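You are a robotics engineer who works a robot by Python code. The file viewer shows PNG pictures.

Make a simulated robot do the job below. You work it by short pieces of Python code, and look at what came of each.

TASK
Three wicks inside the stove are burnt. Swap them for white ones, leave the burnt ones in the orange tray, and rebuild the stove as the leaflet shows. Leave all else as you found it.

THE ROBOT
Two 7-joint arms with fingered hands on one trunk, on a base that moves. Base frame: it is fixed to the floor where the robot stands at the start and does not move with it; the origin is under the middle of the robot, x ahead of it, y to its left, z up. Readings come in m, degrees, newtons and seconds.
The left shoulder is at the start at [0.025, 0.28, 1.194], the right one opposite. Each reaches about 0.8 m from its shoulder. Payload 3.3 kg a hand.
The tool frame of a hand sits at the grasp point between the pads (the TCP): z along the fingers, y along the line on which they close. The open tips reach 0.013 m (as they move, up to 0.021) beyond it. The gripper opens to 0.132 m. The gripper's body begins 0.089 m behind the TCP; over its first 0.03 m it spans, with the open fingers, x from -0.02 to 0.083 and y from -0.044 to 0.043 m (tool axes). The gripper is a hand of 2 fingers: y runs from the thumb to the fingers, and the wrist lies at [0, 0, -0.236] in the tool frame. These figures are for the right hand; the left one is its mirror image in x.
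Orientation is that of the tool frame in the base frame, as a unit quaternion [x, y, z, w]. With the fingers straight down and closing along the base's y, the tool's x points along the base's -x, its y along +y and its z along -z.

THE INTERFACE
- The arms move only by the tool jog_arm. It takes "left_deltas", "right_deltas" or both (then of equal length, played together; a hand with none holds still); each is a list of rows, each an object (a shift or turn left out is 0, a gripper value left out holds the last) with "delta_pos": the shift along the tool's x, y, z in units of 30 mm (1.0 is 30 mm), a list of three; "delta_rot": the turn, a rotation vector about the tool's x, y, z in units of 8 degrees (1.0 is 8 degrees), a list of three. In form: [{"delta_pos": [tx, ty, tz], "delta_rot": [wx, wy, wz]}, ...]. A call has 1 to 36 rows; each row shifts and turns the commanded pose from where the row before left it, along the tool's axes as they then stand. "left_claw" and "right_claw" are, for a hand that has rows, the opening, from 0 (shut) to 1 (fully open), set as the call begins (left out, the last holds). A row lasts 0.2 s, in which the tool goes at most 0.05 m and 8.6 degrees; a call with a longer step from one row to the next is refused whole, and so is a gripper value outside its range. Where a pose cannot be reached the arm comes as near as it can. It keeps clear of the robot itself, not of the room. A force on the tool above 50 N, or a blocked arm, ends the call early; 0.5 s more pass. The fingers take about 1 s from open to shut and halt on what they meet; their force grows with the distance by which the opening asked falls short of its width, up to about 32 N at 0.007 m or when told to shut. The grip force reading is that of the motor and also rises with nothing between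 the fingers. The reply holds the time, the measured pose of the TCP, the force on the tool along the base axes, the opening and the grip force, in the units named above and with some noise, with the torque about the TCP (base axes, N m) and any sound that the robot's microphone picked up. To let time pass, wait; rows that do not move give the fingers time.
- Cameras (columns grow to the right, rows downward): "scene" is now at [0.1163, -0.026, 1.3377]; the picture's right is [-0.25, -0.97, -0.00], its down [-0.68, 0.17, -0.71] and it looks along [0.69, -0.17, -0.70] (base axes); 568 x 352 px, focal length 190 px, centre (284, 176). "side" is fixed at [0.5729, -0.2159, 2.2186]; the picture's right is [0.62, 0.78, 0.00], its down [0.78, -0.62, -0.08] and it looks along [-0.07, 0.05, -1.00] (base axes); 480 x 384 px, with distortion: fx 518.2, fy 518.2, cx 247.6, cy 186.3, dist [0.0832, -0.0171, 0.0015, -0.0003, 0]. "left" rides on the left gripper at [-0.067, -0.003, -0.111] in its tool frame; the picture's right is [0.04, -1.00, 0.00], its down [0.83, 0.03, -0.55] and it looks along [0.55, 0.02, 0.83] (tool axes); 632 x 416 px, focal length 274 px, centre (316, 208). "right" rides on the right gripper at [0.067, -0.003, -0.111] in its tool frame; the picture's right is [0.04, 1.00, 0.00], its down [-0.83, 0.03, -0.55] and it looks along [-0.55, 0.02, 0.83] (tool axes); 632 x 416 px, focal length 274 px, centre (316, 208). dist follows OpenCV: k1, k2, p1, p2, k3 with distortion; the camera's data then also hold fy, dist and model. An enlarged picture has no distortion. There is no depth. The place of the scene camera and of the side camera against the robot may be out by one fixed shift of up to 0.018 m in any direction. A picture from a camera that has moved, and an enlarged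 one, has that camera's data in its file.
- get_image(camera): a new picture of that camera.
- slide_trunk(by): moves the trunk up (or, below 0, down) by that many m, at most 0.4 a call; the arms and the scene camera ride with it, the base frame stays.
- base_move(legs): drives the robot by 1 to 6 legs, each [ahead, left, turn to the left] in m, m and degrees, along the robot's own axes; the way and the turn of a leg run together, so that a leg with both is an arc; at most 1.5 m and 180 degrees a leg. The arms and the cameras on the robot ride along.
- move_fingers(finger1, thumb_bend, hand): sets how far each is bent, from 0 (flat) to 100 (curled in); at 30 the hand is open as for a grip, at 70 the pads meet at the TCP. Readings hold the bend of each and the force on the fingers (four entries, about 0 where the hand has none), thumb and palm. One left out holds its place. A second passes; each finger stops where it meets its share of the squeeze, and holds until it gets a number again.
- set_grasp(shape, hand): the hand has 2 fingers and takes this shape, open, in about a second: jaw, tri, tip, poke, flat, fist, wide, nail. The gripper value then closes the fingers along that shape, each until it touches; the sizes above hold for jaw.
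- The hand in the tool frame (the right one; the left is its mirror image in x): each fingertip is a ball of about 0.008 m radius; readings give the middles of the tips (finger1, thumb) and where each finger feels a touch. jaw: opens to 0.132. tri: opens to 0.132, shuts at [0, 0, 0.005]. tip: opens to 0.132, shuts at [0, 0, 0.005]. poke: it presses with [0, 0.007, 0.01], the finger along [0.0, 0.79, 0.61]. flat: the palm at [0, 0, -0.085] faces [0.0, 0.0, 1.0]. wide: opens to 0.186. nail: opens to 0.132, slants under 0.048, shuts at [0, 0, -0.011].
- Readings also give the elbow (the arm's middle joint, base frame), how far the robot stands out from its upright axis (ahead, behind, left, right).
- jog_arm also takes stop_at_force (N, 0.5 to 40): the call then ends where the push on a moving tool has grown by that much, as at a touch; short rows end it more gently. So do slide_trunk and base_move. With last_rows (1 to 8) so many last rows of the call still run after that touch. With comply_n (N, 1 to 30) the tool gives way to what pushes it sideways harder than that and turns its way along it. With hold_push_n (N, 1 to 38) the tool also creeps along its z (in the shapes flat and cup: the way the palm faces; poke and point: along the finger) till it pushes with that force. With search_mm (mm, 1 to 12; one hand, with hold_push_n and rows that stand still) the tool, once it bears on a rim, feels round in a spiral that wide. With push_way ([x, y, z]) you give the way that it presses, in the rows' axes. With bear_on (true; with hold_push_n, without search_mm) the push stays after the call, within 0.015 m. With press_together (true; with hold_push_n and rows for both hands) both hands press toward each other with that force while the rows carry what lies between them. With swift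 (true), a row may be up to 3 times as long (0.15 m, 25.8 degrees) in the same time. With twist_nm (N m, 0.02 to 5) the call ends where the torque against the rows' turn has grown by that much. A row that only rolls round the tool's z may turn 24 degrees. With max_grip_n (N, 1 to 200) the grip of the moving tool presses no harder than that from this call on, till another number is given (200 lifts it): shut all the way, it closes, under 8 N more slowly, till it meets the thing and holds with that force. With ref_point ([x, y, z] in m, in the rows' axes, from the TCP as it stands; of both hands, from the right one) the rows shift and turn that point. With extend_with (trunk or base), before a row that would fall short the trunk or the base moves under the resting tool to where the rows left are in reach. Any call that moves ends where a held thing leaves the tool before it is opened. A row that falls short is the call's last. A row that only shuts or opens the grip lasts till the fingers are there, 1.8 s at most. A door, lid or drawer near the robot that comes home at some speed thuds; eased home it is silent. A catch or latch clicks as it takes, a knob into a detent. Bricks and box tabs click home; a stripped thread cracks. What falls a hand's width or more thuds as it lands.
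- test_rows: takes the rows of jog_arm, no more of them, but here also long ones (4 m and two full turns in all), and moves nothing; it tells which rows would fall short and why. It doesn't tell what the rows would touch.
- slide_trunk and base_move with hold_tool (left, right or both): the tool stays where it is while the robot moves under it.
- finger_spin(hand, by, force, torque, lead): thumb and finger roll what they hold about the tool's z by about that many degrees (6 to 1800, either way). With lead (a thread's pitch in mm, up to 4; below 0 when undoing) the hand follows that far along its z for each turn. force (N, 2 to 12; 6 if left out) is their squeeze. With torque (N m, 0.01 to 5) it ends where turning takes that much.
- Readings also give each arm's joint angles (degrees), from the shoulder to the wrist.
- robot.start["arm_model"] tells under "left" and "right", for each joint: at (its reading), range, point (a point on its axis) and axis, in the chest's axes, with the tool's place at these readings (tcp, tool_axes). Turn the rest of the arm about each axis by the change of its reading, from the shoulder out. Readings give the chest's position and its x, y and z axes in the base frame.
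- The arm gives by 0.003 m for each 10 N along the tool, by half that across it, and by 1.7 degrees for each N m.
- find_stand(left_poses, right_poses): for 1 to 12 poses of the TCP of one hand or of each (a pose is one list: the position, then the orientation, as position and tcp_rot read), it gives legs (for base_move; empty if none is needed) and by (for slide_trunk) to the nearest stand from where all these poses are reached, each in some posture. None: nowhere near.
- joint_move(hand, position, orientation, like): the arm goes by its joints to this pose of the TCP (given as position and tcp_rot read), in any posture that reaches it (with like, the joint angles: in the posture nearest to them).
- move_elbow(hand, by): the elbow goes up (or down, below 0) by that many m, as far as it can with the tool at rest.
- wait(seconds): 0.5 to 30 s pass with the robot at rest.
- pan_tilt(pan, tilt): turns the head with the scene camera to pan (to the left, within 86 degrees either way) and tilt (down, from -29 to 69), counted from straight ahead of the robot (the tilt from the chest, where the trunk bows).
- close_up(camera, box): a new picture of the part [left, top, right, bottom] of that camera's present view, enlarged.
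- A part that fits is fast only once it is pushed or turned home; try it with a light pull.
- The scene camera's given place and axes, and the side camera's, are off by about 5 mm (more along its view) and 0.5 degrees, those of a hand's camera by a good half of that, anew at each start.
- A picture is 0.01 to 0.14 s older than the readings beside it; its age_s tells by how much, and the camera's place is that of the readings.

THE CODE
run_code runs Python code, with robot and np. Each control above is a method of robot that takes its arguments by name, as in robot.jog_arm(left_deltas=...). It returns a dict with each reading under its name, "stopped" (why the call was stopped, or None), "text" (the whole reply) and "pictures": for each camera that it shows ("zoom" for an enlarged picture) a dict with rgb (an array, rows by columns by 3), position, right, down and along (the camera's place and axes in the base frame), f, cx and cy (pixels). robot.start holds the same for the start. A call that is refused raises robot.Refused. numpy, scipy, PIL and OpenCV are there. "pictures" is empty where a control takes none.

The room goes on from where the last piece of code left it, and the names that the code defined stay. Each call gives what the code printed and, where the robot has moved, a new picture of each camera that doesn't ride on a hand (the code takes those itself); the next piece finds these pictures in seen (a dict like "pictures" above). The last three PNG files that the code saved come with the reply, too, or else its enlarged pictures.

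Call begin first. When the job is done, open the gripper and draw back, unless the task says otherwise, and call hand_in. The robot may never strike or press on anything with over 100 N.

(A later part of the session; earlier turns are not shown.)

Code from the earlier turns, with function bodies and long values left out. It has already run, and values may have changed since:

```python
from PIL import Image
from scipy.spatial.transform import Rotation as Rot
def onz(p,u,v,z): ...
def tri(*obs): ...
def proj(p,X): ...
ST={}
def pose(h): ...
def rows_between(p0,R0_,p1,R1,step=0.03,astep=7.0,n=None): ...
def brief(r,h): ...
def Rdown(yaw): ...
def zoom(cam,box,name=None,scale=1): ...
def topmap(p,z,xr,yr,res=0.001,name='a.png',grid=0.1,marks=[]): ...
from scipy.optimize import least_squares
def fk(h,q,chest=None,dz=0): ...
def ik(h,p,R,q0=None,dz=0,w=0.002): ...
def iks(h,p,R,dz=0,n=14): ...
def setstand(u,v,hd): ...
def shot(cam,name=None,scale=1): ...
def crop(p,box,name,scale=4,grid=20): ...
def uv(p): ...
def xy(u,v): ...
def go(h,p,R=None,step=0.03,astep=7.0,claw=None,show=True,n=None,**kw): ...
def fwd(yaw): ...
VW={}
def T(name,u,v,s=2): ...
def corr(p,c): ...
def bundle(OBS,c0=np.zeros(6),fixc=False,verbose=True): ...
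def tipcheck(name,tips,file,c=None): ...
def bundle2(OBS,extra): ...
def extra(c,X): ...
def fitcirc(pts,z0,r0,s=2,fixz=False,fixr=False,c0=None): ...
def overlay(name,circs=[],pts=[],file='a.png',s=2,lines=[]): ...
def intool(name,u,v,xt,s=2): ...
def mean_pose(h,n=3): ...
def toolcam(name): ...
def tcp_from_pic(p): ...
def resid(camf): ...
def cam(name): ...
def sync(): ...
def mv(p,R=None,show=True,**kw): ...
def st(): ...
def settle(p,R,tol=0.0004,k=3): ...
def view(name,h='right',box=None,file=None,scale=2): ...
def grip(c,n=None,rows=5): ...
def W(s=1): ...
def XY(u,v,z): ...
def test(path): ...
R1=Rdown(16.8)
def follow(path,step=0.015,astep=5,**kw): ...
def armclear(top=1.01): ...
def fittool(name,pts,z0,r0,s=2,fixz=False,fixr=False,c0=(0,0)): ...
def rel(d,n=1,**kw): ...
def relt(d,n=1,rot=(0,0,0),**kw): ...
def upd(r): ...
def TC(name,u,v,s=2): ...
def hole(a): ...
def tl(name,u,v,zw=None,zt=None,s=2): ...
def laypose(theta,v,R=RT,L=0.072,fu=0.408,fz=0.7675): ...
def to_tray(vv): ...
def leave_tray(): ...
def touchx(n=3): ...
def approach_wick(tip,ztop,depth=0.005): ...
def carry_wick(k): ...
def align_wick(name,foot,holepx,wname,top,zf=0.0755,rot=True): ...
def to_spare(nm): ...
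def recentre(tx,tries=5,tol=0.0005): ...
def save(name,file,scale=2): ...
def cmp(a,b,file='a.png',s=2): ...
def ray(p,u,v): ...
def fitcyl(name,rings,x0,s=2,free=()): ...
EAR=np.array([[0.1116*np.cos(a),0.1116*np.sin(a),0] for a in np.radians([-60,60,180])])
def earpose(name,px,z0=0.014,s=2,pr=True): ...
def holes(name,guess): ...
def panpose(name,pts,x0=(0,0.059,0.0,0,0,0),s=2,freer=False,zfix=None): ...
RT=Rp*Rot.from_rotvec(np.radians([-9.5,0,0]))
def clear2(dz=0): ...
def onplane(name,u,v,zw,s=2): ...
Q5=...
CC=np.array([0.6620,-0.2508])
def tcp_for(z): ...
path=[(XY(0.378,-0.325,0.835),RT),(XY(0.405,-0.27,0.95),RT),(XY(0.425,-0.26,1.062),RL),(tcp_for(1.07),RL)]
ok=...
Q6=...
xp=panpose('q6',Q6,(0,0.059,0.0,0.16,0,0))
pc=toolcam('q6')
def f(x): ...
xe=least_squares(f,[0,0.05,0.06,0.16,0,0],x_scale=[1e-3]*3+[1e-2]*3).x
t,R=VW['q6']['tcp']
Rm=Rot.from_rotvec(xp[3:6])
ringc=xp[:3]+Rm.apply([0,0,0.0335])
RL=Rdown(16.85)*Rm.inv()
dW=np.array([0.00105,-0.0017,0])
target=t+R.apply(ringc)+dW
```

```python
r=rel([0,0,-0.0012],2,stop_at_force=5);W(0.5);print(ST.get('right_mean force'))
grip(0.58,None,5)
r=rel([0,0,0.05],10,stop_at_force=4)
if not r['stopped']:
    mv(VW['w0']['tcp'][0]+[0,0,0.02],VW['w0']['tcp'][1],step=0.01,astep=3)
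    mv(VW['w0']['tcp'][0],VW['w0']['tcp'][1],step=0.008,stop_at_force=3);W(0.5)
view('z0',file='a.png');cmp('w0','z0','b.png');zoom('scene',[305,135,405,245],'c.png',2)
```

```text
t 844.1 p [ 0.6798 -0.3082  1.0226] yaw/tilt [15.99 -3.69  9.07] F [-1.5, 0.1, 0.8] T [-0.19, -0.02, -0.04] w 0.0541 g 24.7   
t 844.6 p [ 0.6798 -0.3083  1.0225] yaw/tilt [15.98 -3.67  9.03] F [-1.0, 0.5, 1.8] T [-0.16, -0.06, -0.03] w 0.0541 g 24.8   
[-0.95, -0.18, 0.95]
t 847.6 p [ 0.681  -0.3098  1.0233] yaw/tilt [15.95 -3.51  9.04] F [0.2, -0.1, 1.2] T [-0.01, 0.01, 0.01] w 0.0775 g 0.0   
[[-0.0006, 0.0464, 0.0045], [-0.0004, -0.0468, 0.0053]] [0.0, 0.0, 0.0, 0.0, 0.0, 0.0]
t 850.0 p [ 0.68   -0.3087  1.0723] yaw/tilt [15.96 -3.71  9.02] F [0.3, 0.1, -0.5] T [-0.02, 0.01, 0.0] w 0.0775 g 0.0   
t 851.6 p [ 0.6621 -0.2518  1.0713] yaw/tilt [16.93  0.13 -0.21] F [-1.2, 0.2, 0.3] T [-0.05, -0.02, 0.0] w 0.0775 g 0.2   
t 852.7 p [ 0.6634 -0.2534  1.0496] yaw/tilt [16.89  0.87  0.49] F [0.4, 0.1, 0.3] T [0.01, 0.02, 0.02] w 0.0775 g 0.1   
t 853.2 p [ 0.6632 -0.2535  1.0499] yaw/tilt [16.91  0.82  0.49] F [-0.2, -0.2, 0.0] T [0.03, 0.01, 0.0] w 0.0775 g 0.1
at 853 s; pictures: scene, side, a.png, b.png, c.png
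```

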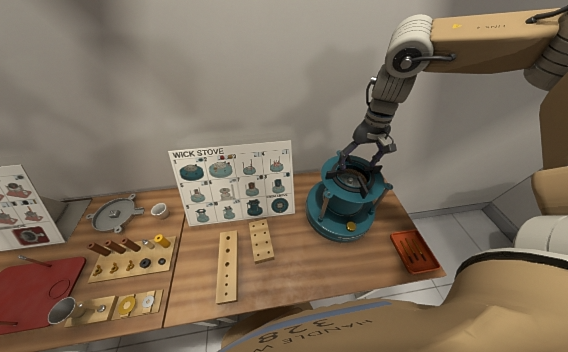

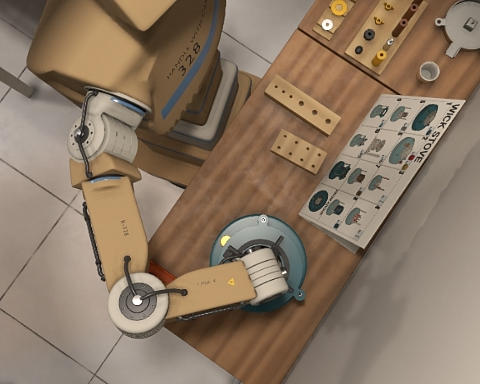

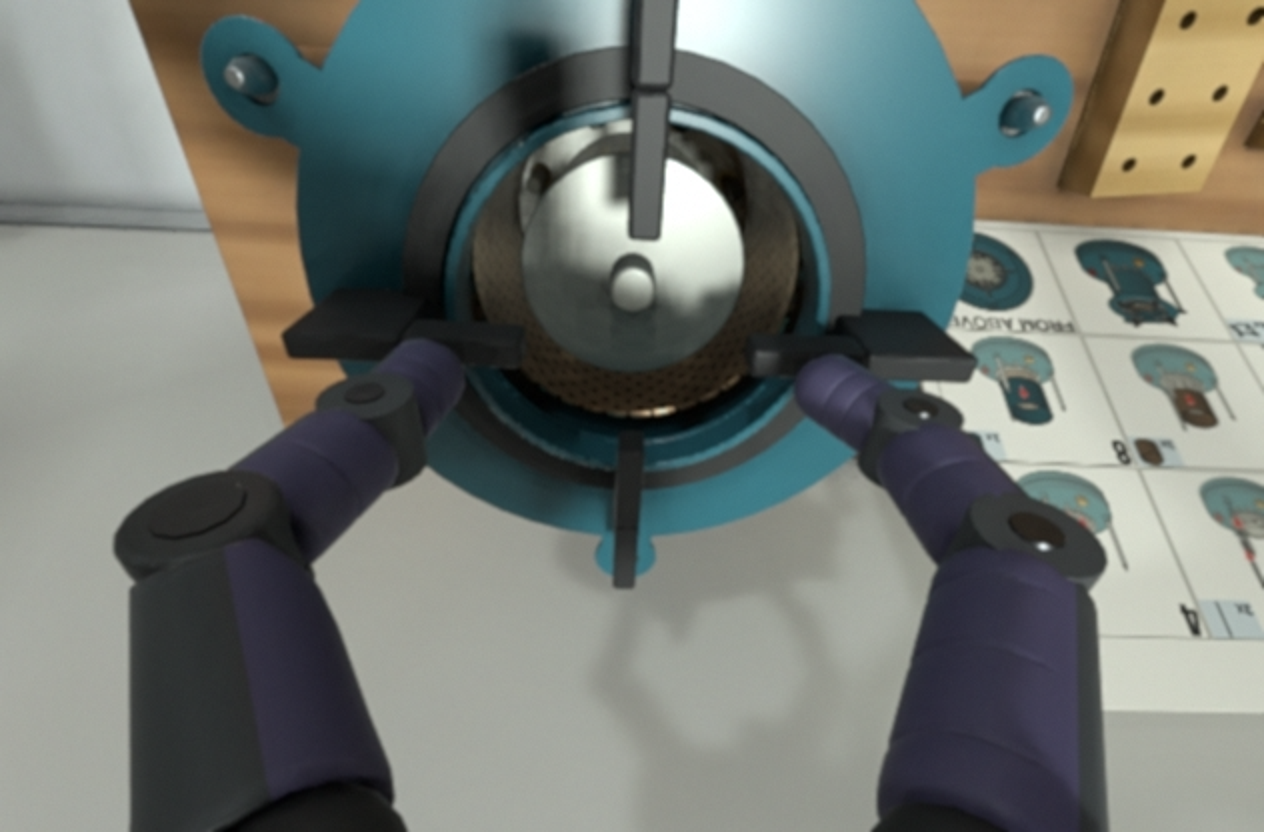

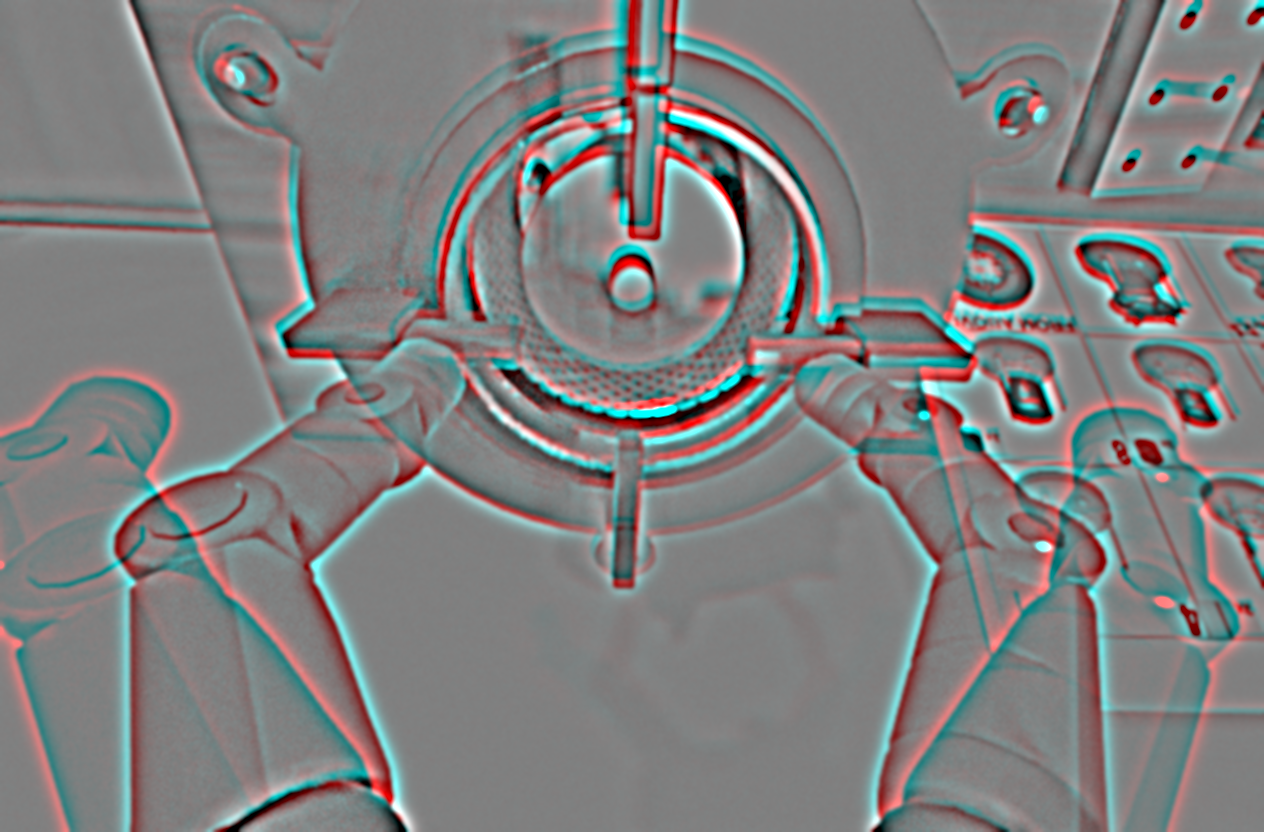

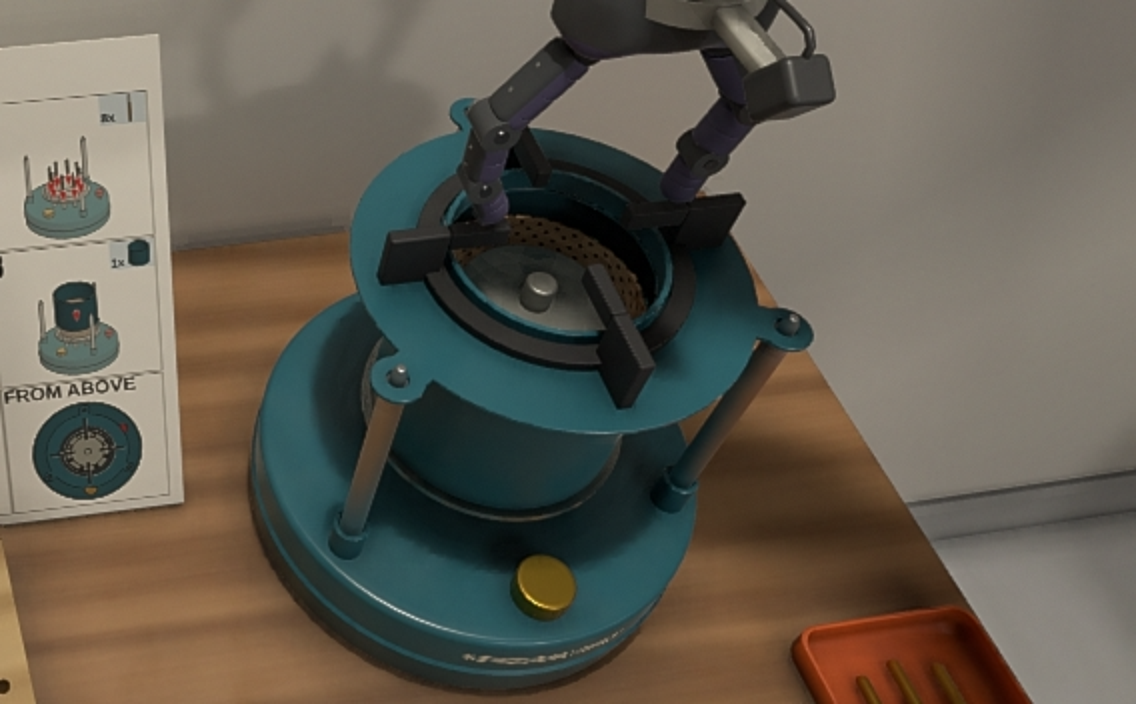

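```python
rel([0,0,0.09],6)
path=[(XY(0.45,-0.33,1.16),R1),(XY(0.33,-0.30,1.15),R1)]
test(path)
follow(path,step=0.02,claw=1.0);W(2)
s0=robot.start['pictures']['side']['rgb'];s1=robot.get_image(camera='side')['pictures']['side']['rgb']
im=Image.fromarray(np.concatenate([np.asarray(s0),np.asarray(s1)],1).astype('uint8'));im.resize((im.width*3//2,im.height*3//2),Image.BICUBIC).save('a.png')
zoom('side',[205,212,315,320],'b.png',2);zoom('scene',[290,135,460,290],'c.png',2)
```

```text
t 855.6 p [ 0.663  -0.2544  1.1401] yaw/tilt [16.95  0.76  0.31] F [-0.5, 0.1, 0.0] T [0.0, -0.03, -0.02] w 0.0775 g 0.0   
7 right hand would fall short: row 6, 7 (row 6: joint 4 at its end (1 is at the shoulder); short by 0.028 m and 0.0 degrees; the last pose is in reach with the trunk moved by -0.15 m; with extend_with the robot looks for a place from which the rows are in reach)
right fingertips at the last pose, as now bent (base frame): [[0.39, -0.147, 1.143], [0.416, -0.236, 1.143]]
t 857.8 p [ 0.526  -0.1854  1.1597] yaw/tilt [16.56 -0.08 -0.22] F [0.0, -0.8, 0.2] T [-0.01, 0.01, -0.01] w 0.1321 g 0.2   
['right hand out of reach, approached as far as the arm can: row 4 (row 4: joint 4 at its end (1 is at the shoulder); short by 0.017 m and 0.0 degrees)']
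t 859.2 p [ 0.4724 -0.1873  1.1533] yaw/tilt [16.53 -0.04 -0.08] F [-0.4, -0.7, -0.9] T [0.0, -0.01, 0.03] w 0.1321 g 0.1   
t 861.2 p [ 0.4723 -0.1878  1.1542] yaw/tilt [16.57 -0.11 -0.08] F [0.3, 0.5, -0.2] T [0.01, 0.01, 0.0] w 0.1321 g 0.0
at 861 s; pictures: scene, side, a.png, b.png, c.png
```

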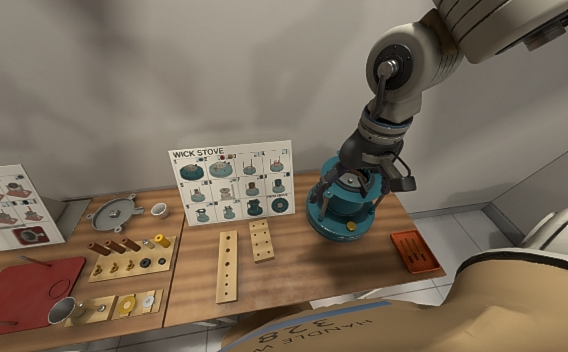

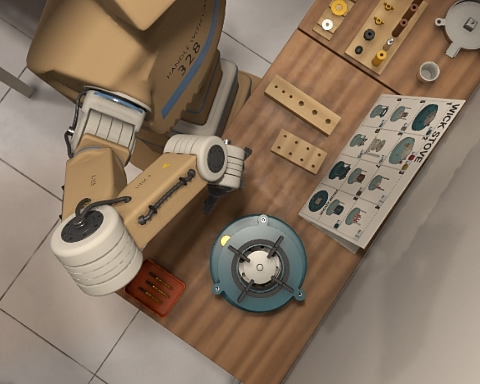

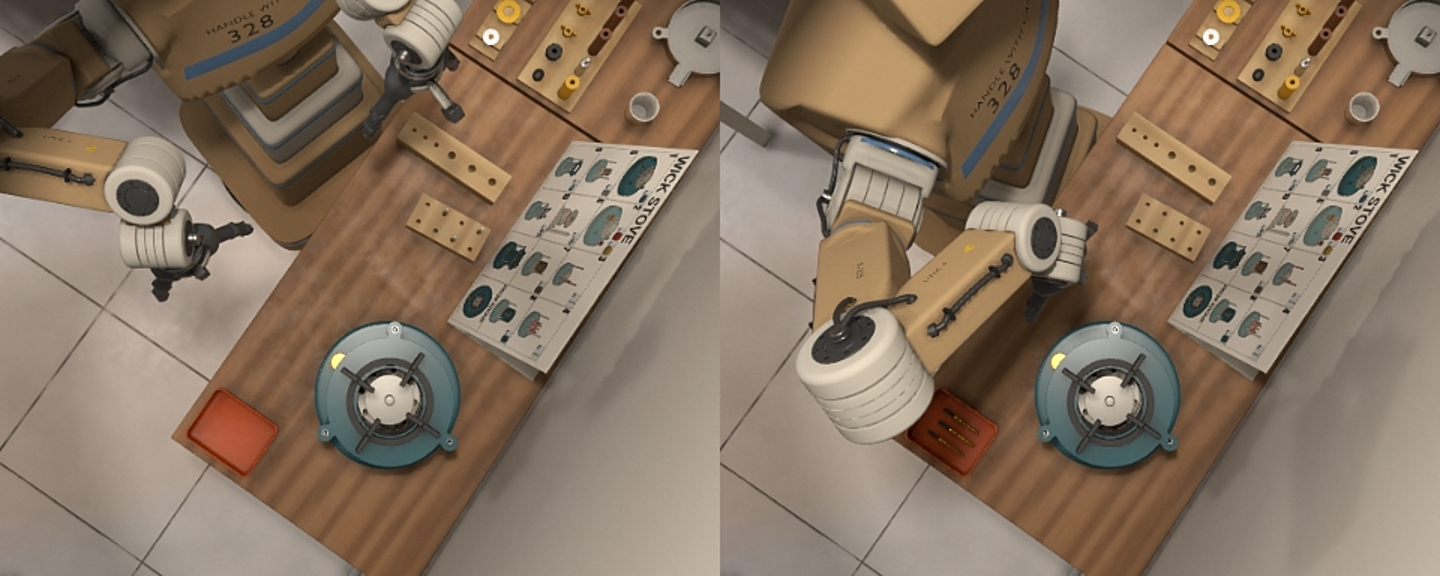

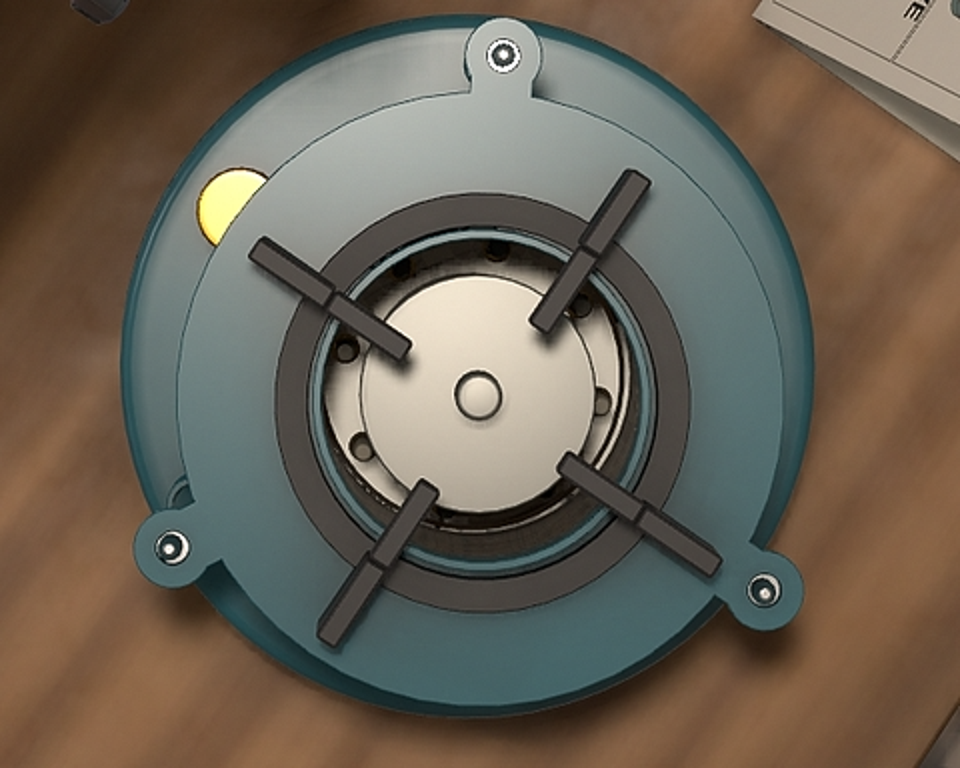

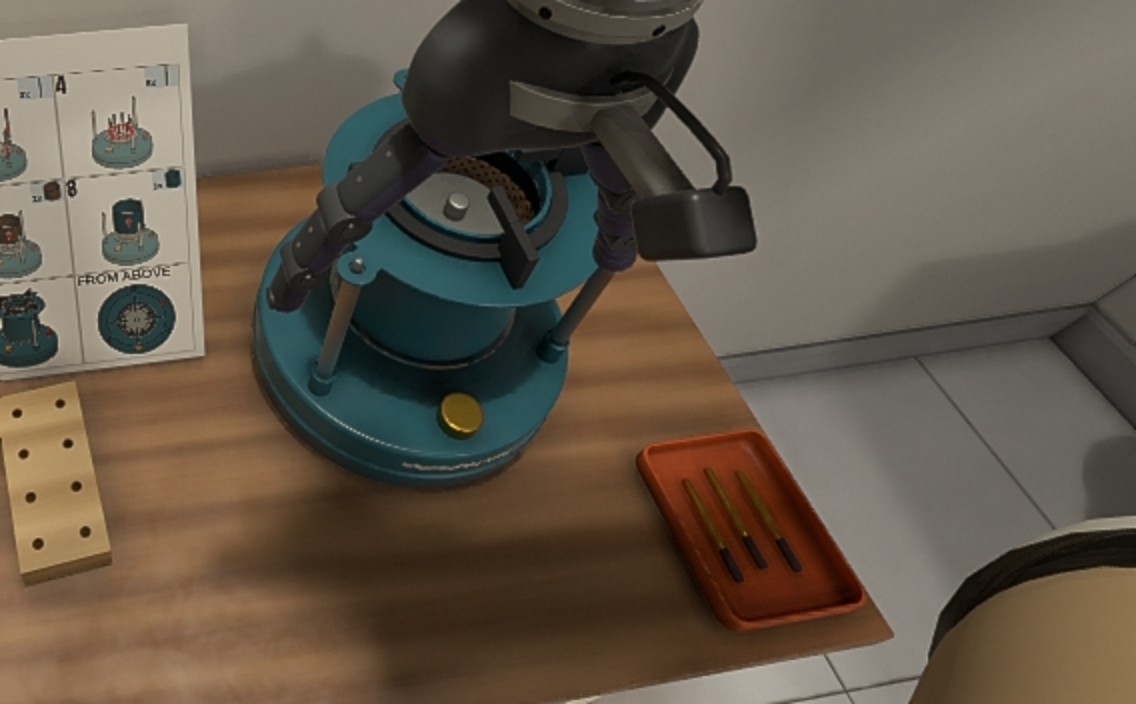

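```python
upd(robot.slide_trunk(by=0.10));W(2)
print(ST['left_position'],ST['left_gripper_width'],ST['right_gripper_width'],ST.get('right_touch'))
view('z1',file='a.png')
```

```text
t 865.0 p [ 0.4718 -0.1874  1.2544] yaw/tilt [16.59 -0.09 -0.11] F [-0.3, 0.0, -0.4] T [0.0, 0.01, 0.0] w 0.1321 g 0.0   
[0.2065, 0.278, 1.4163] 0.1319 0.1321 None
at 865 s; pictures: scene, side, a.png
```

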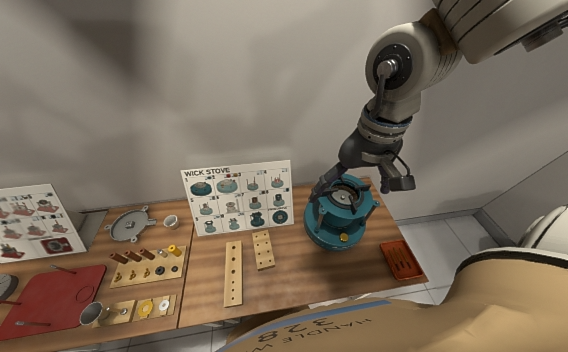

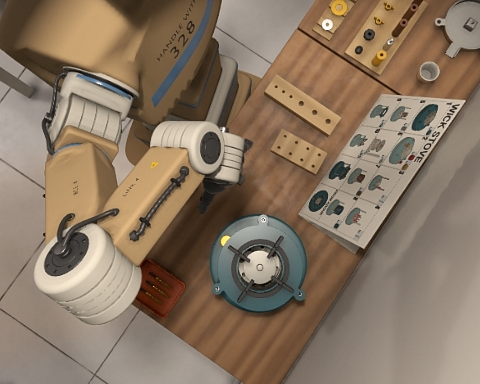

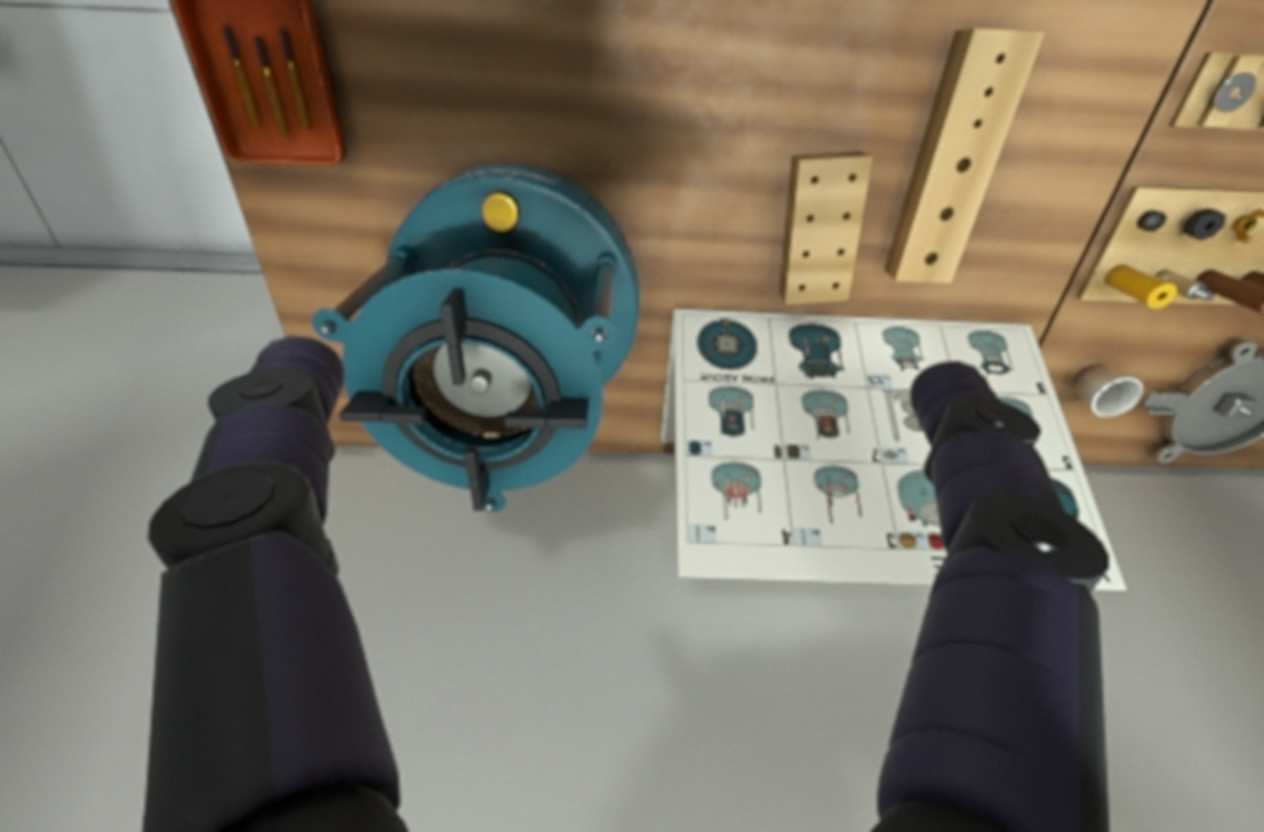

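Request:
hand_in()

```text
Handed in.
```

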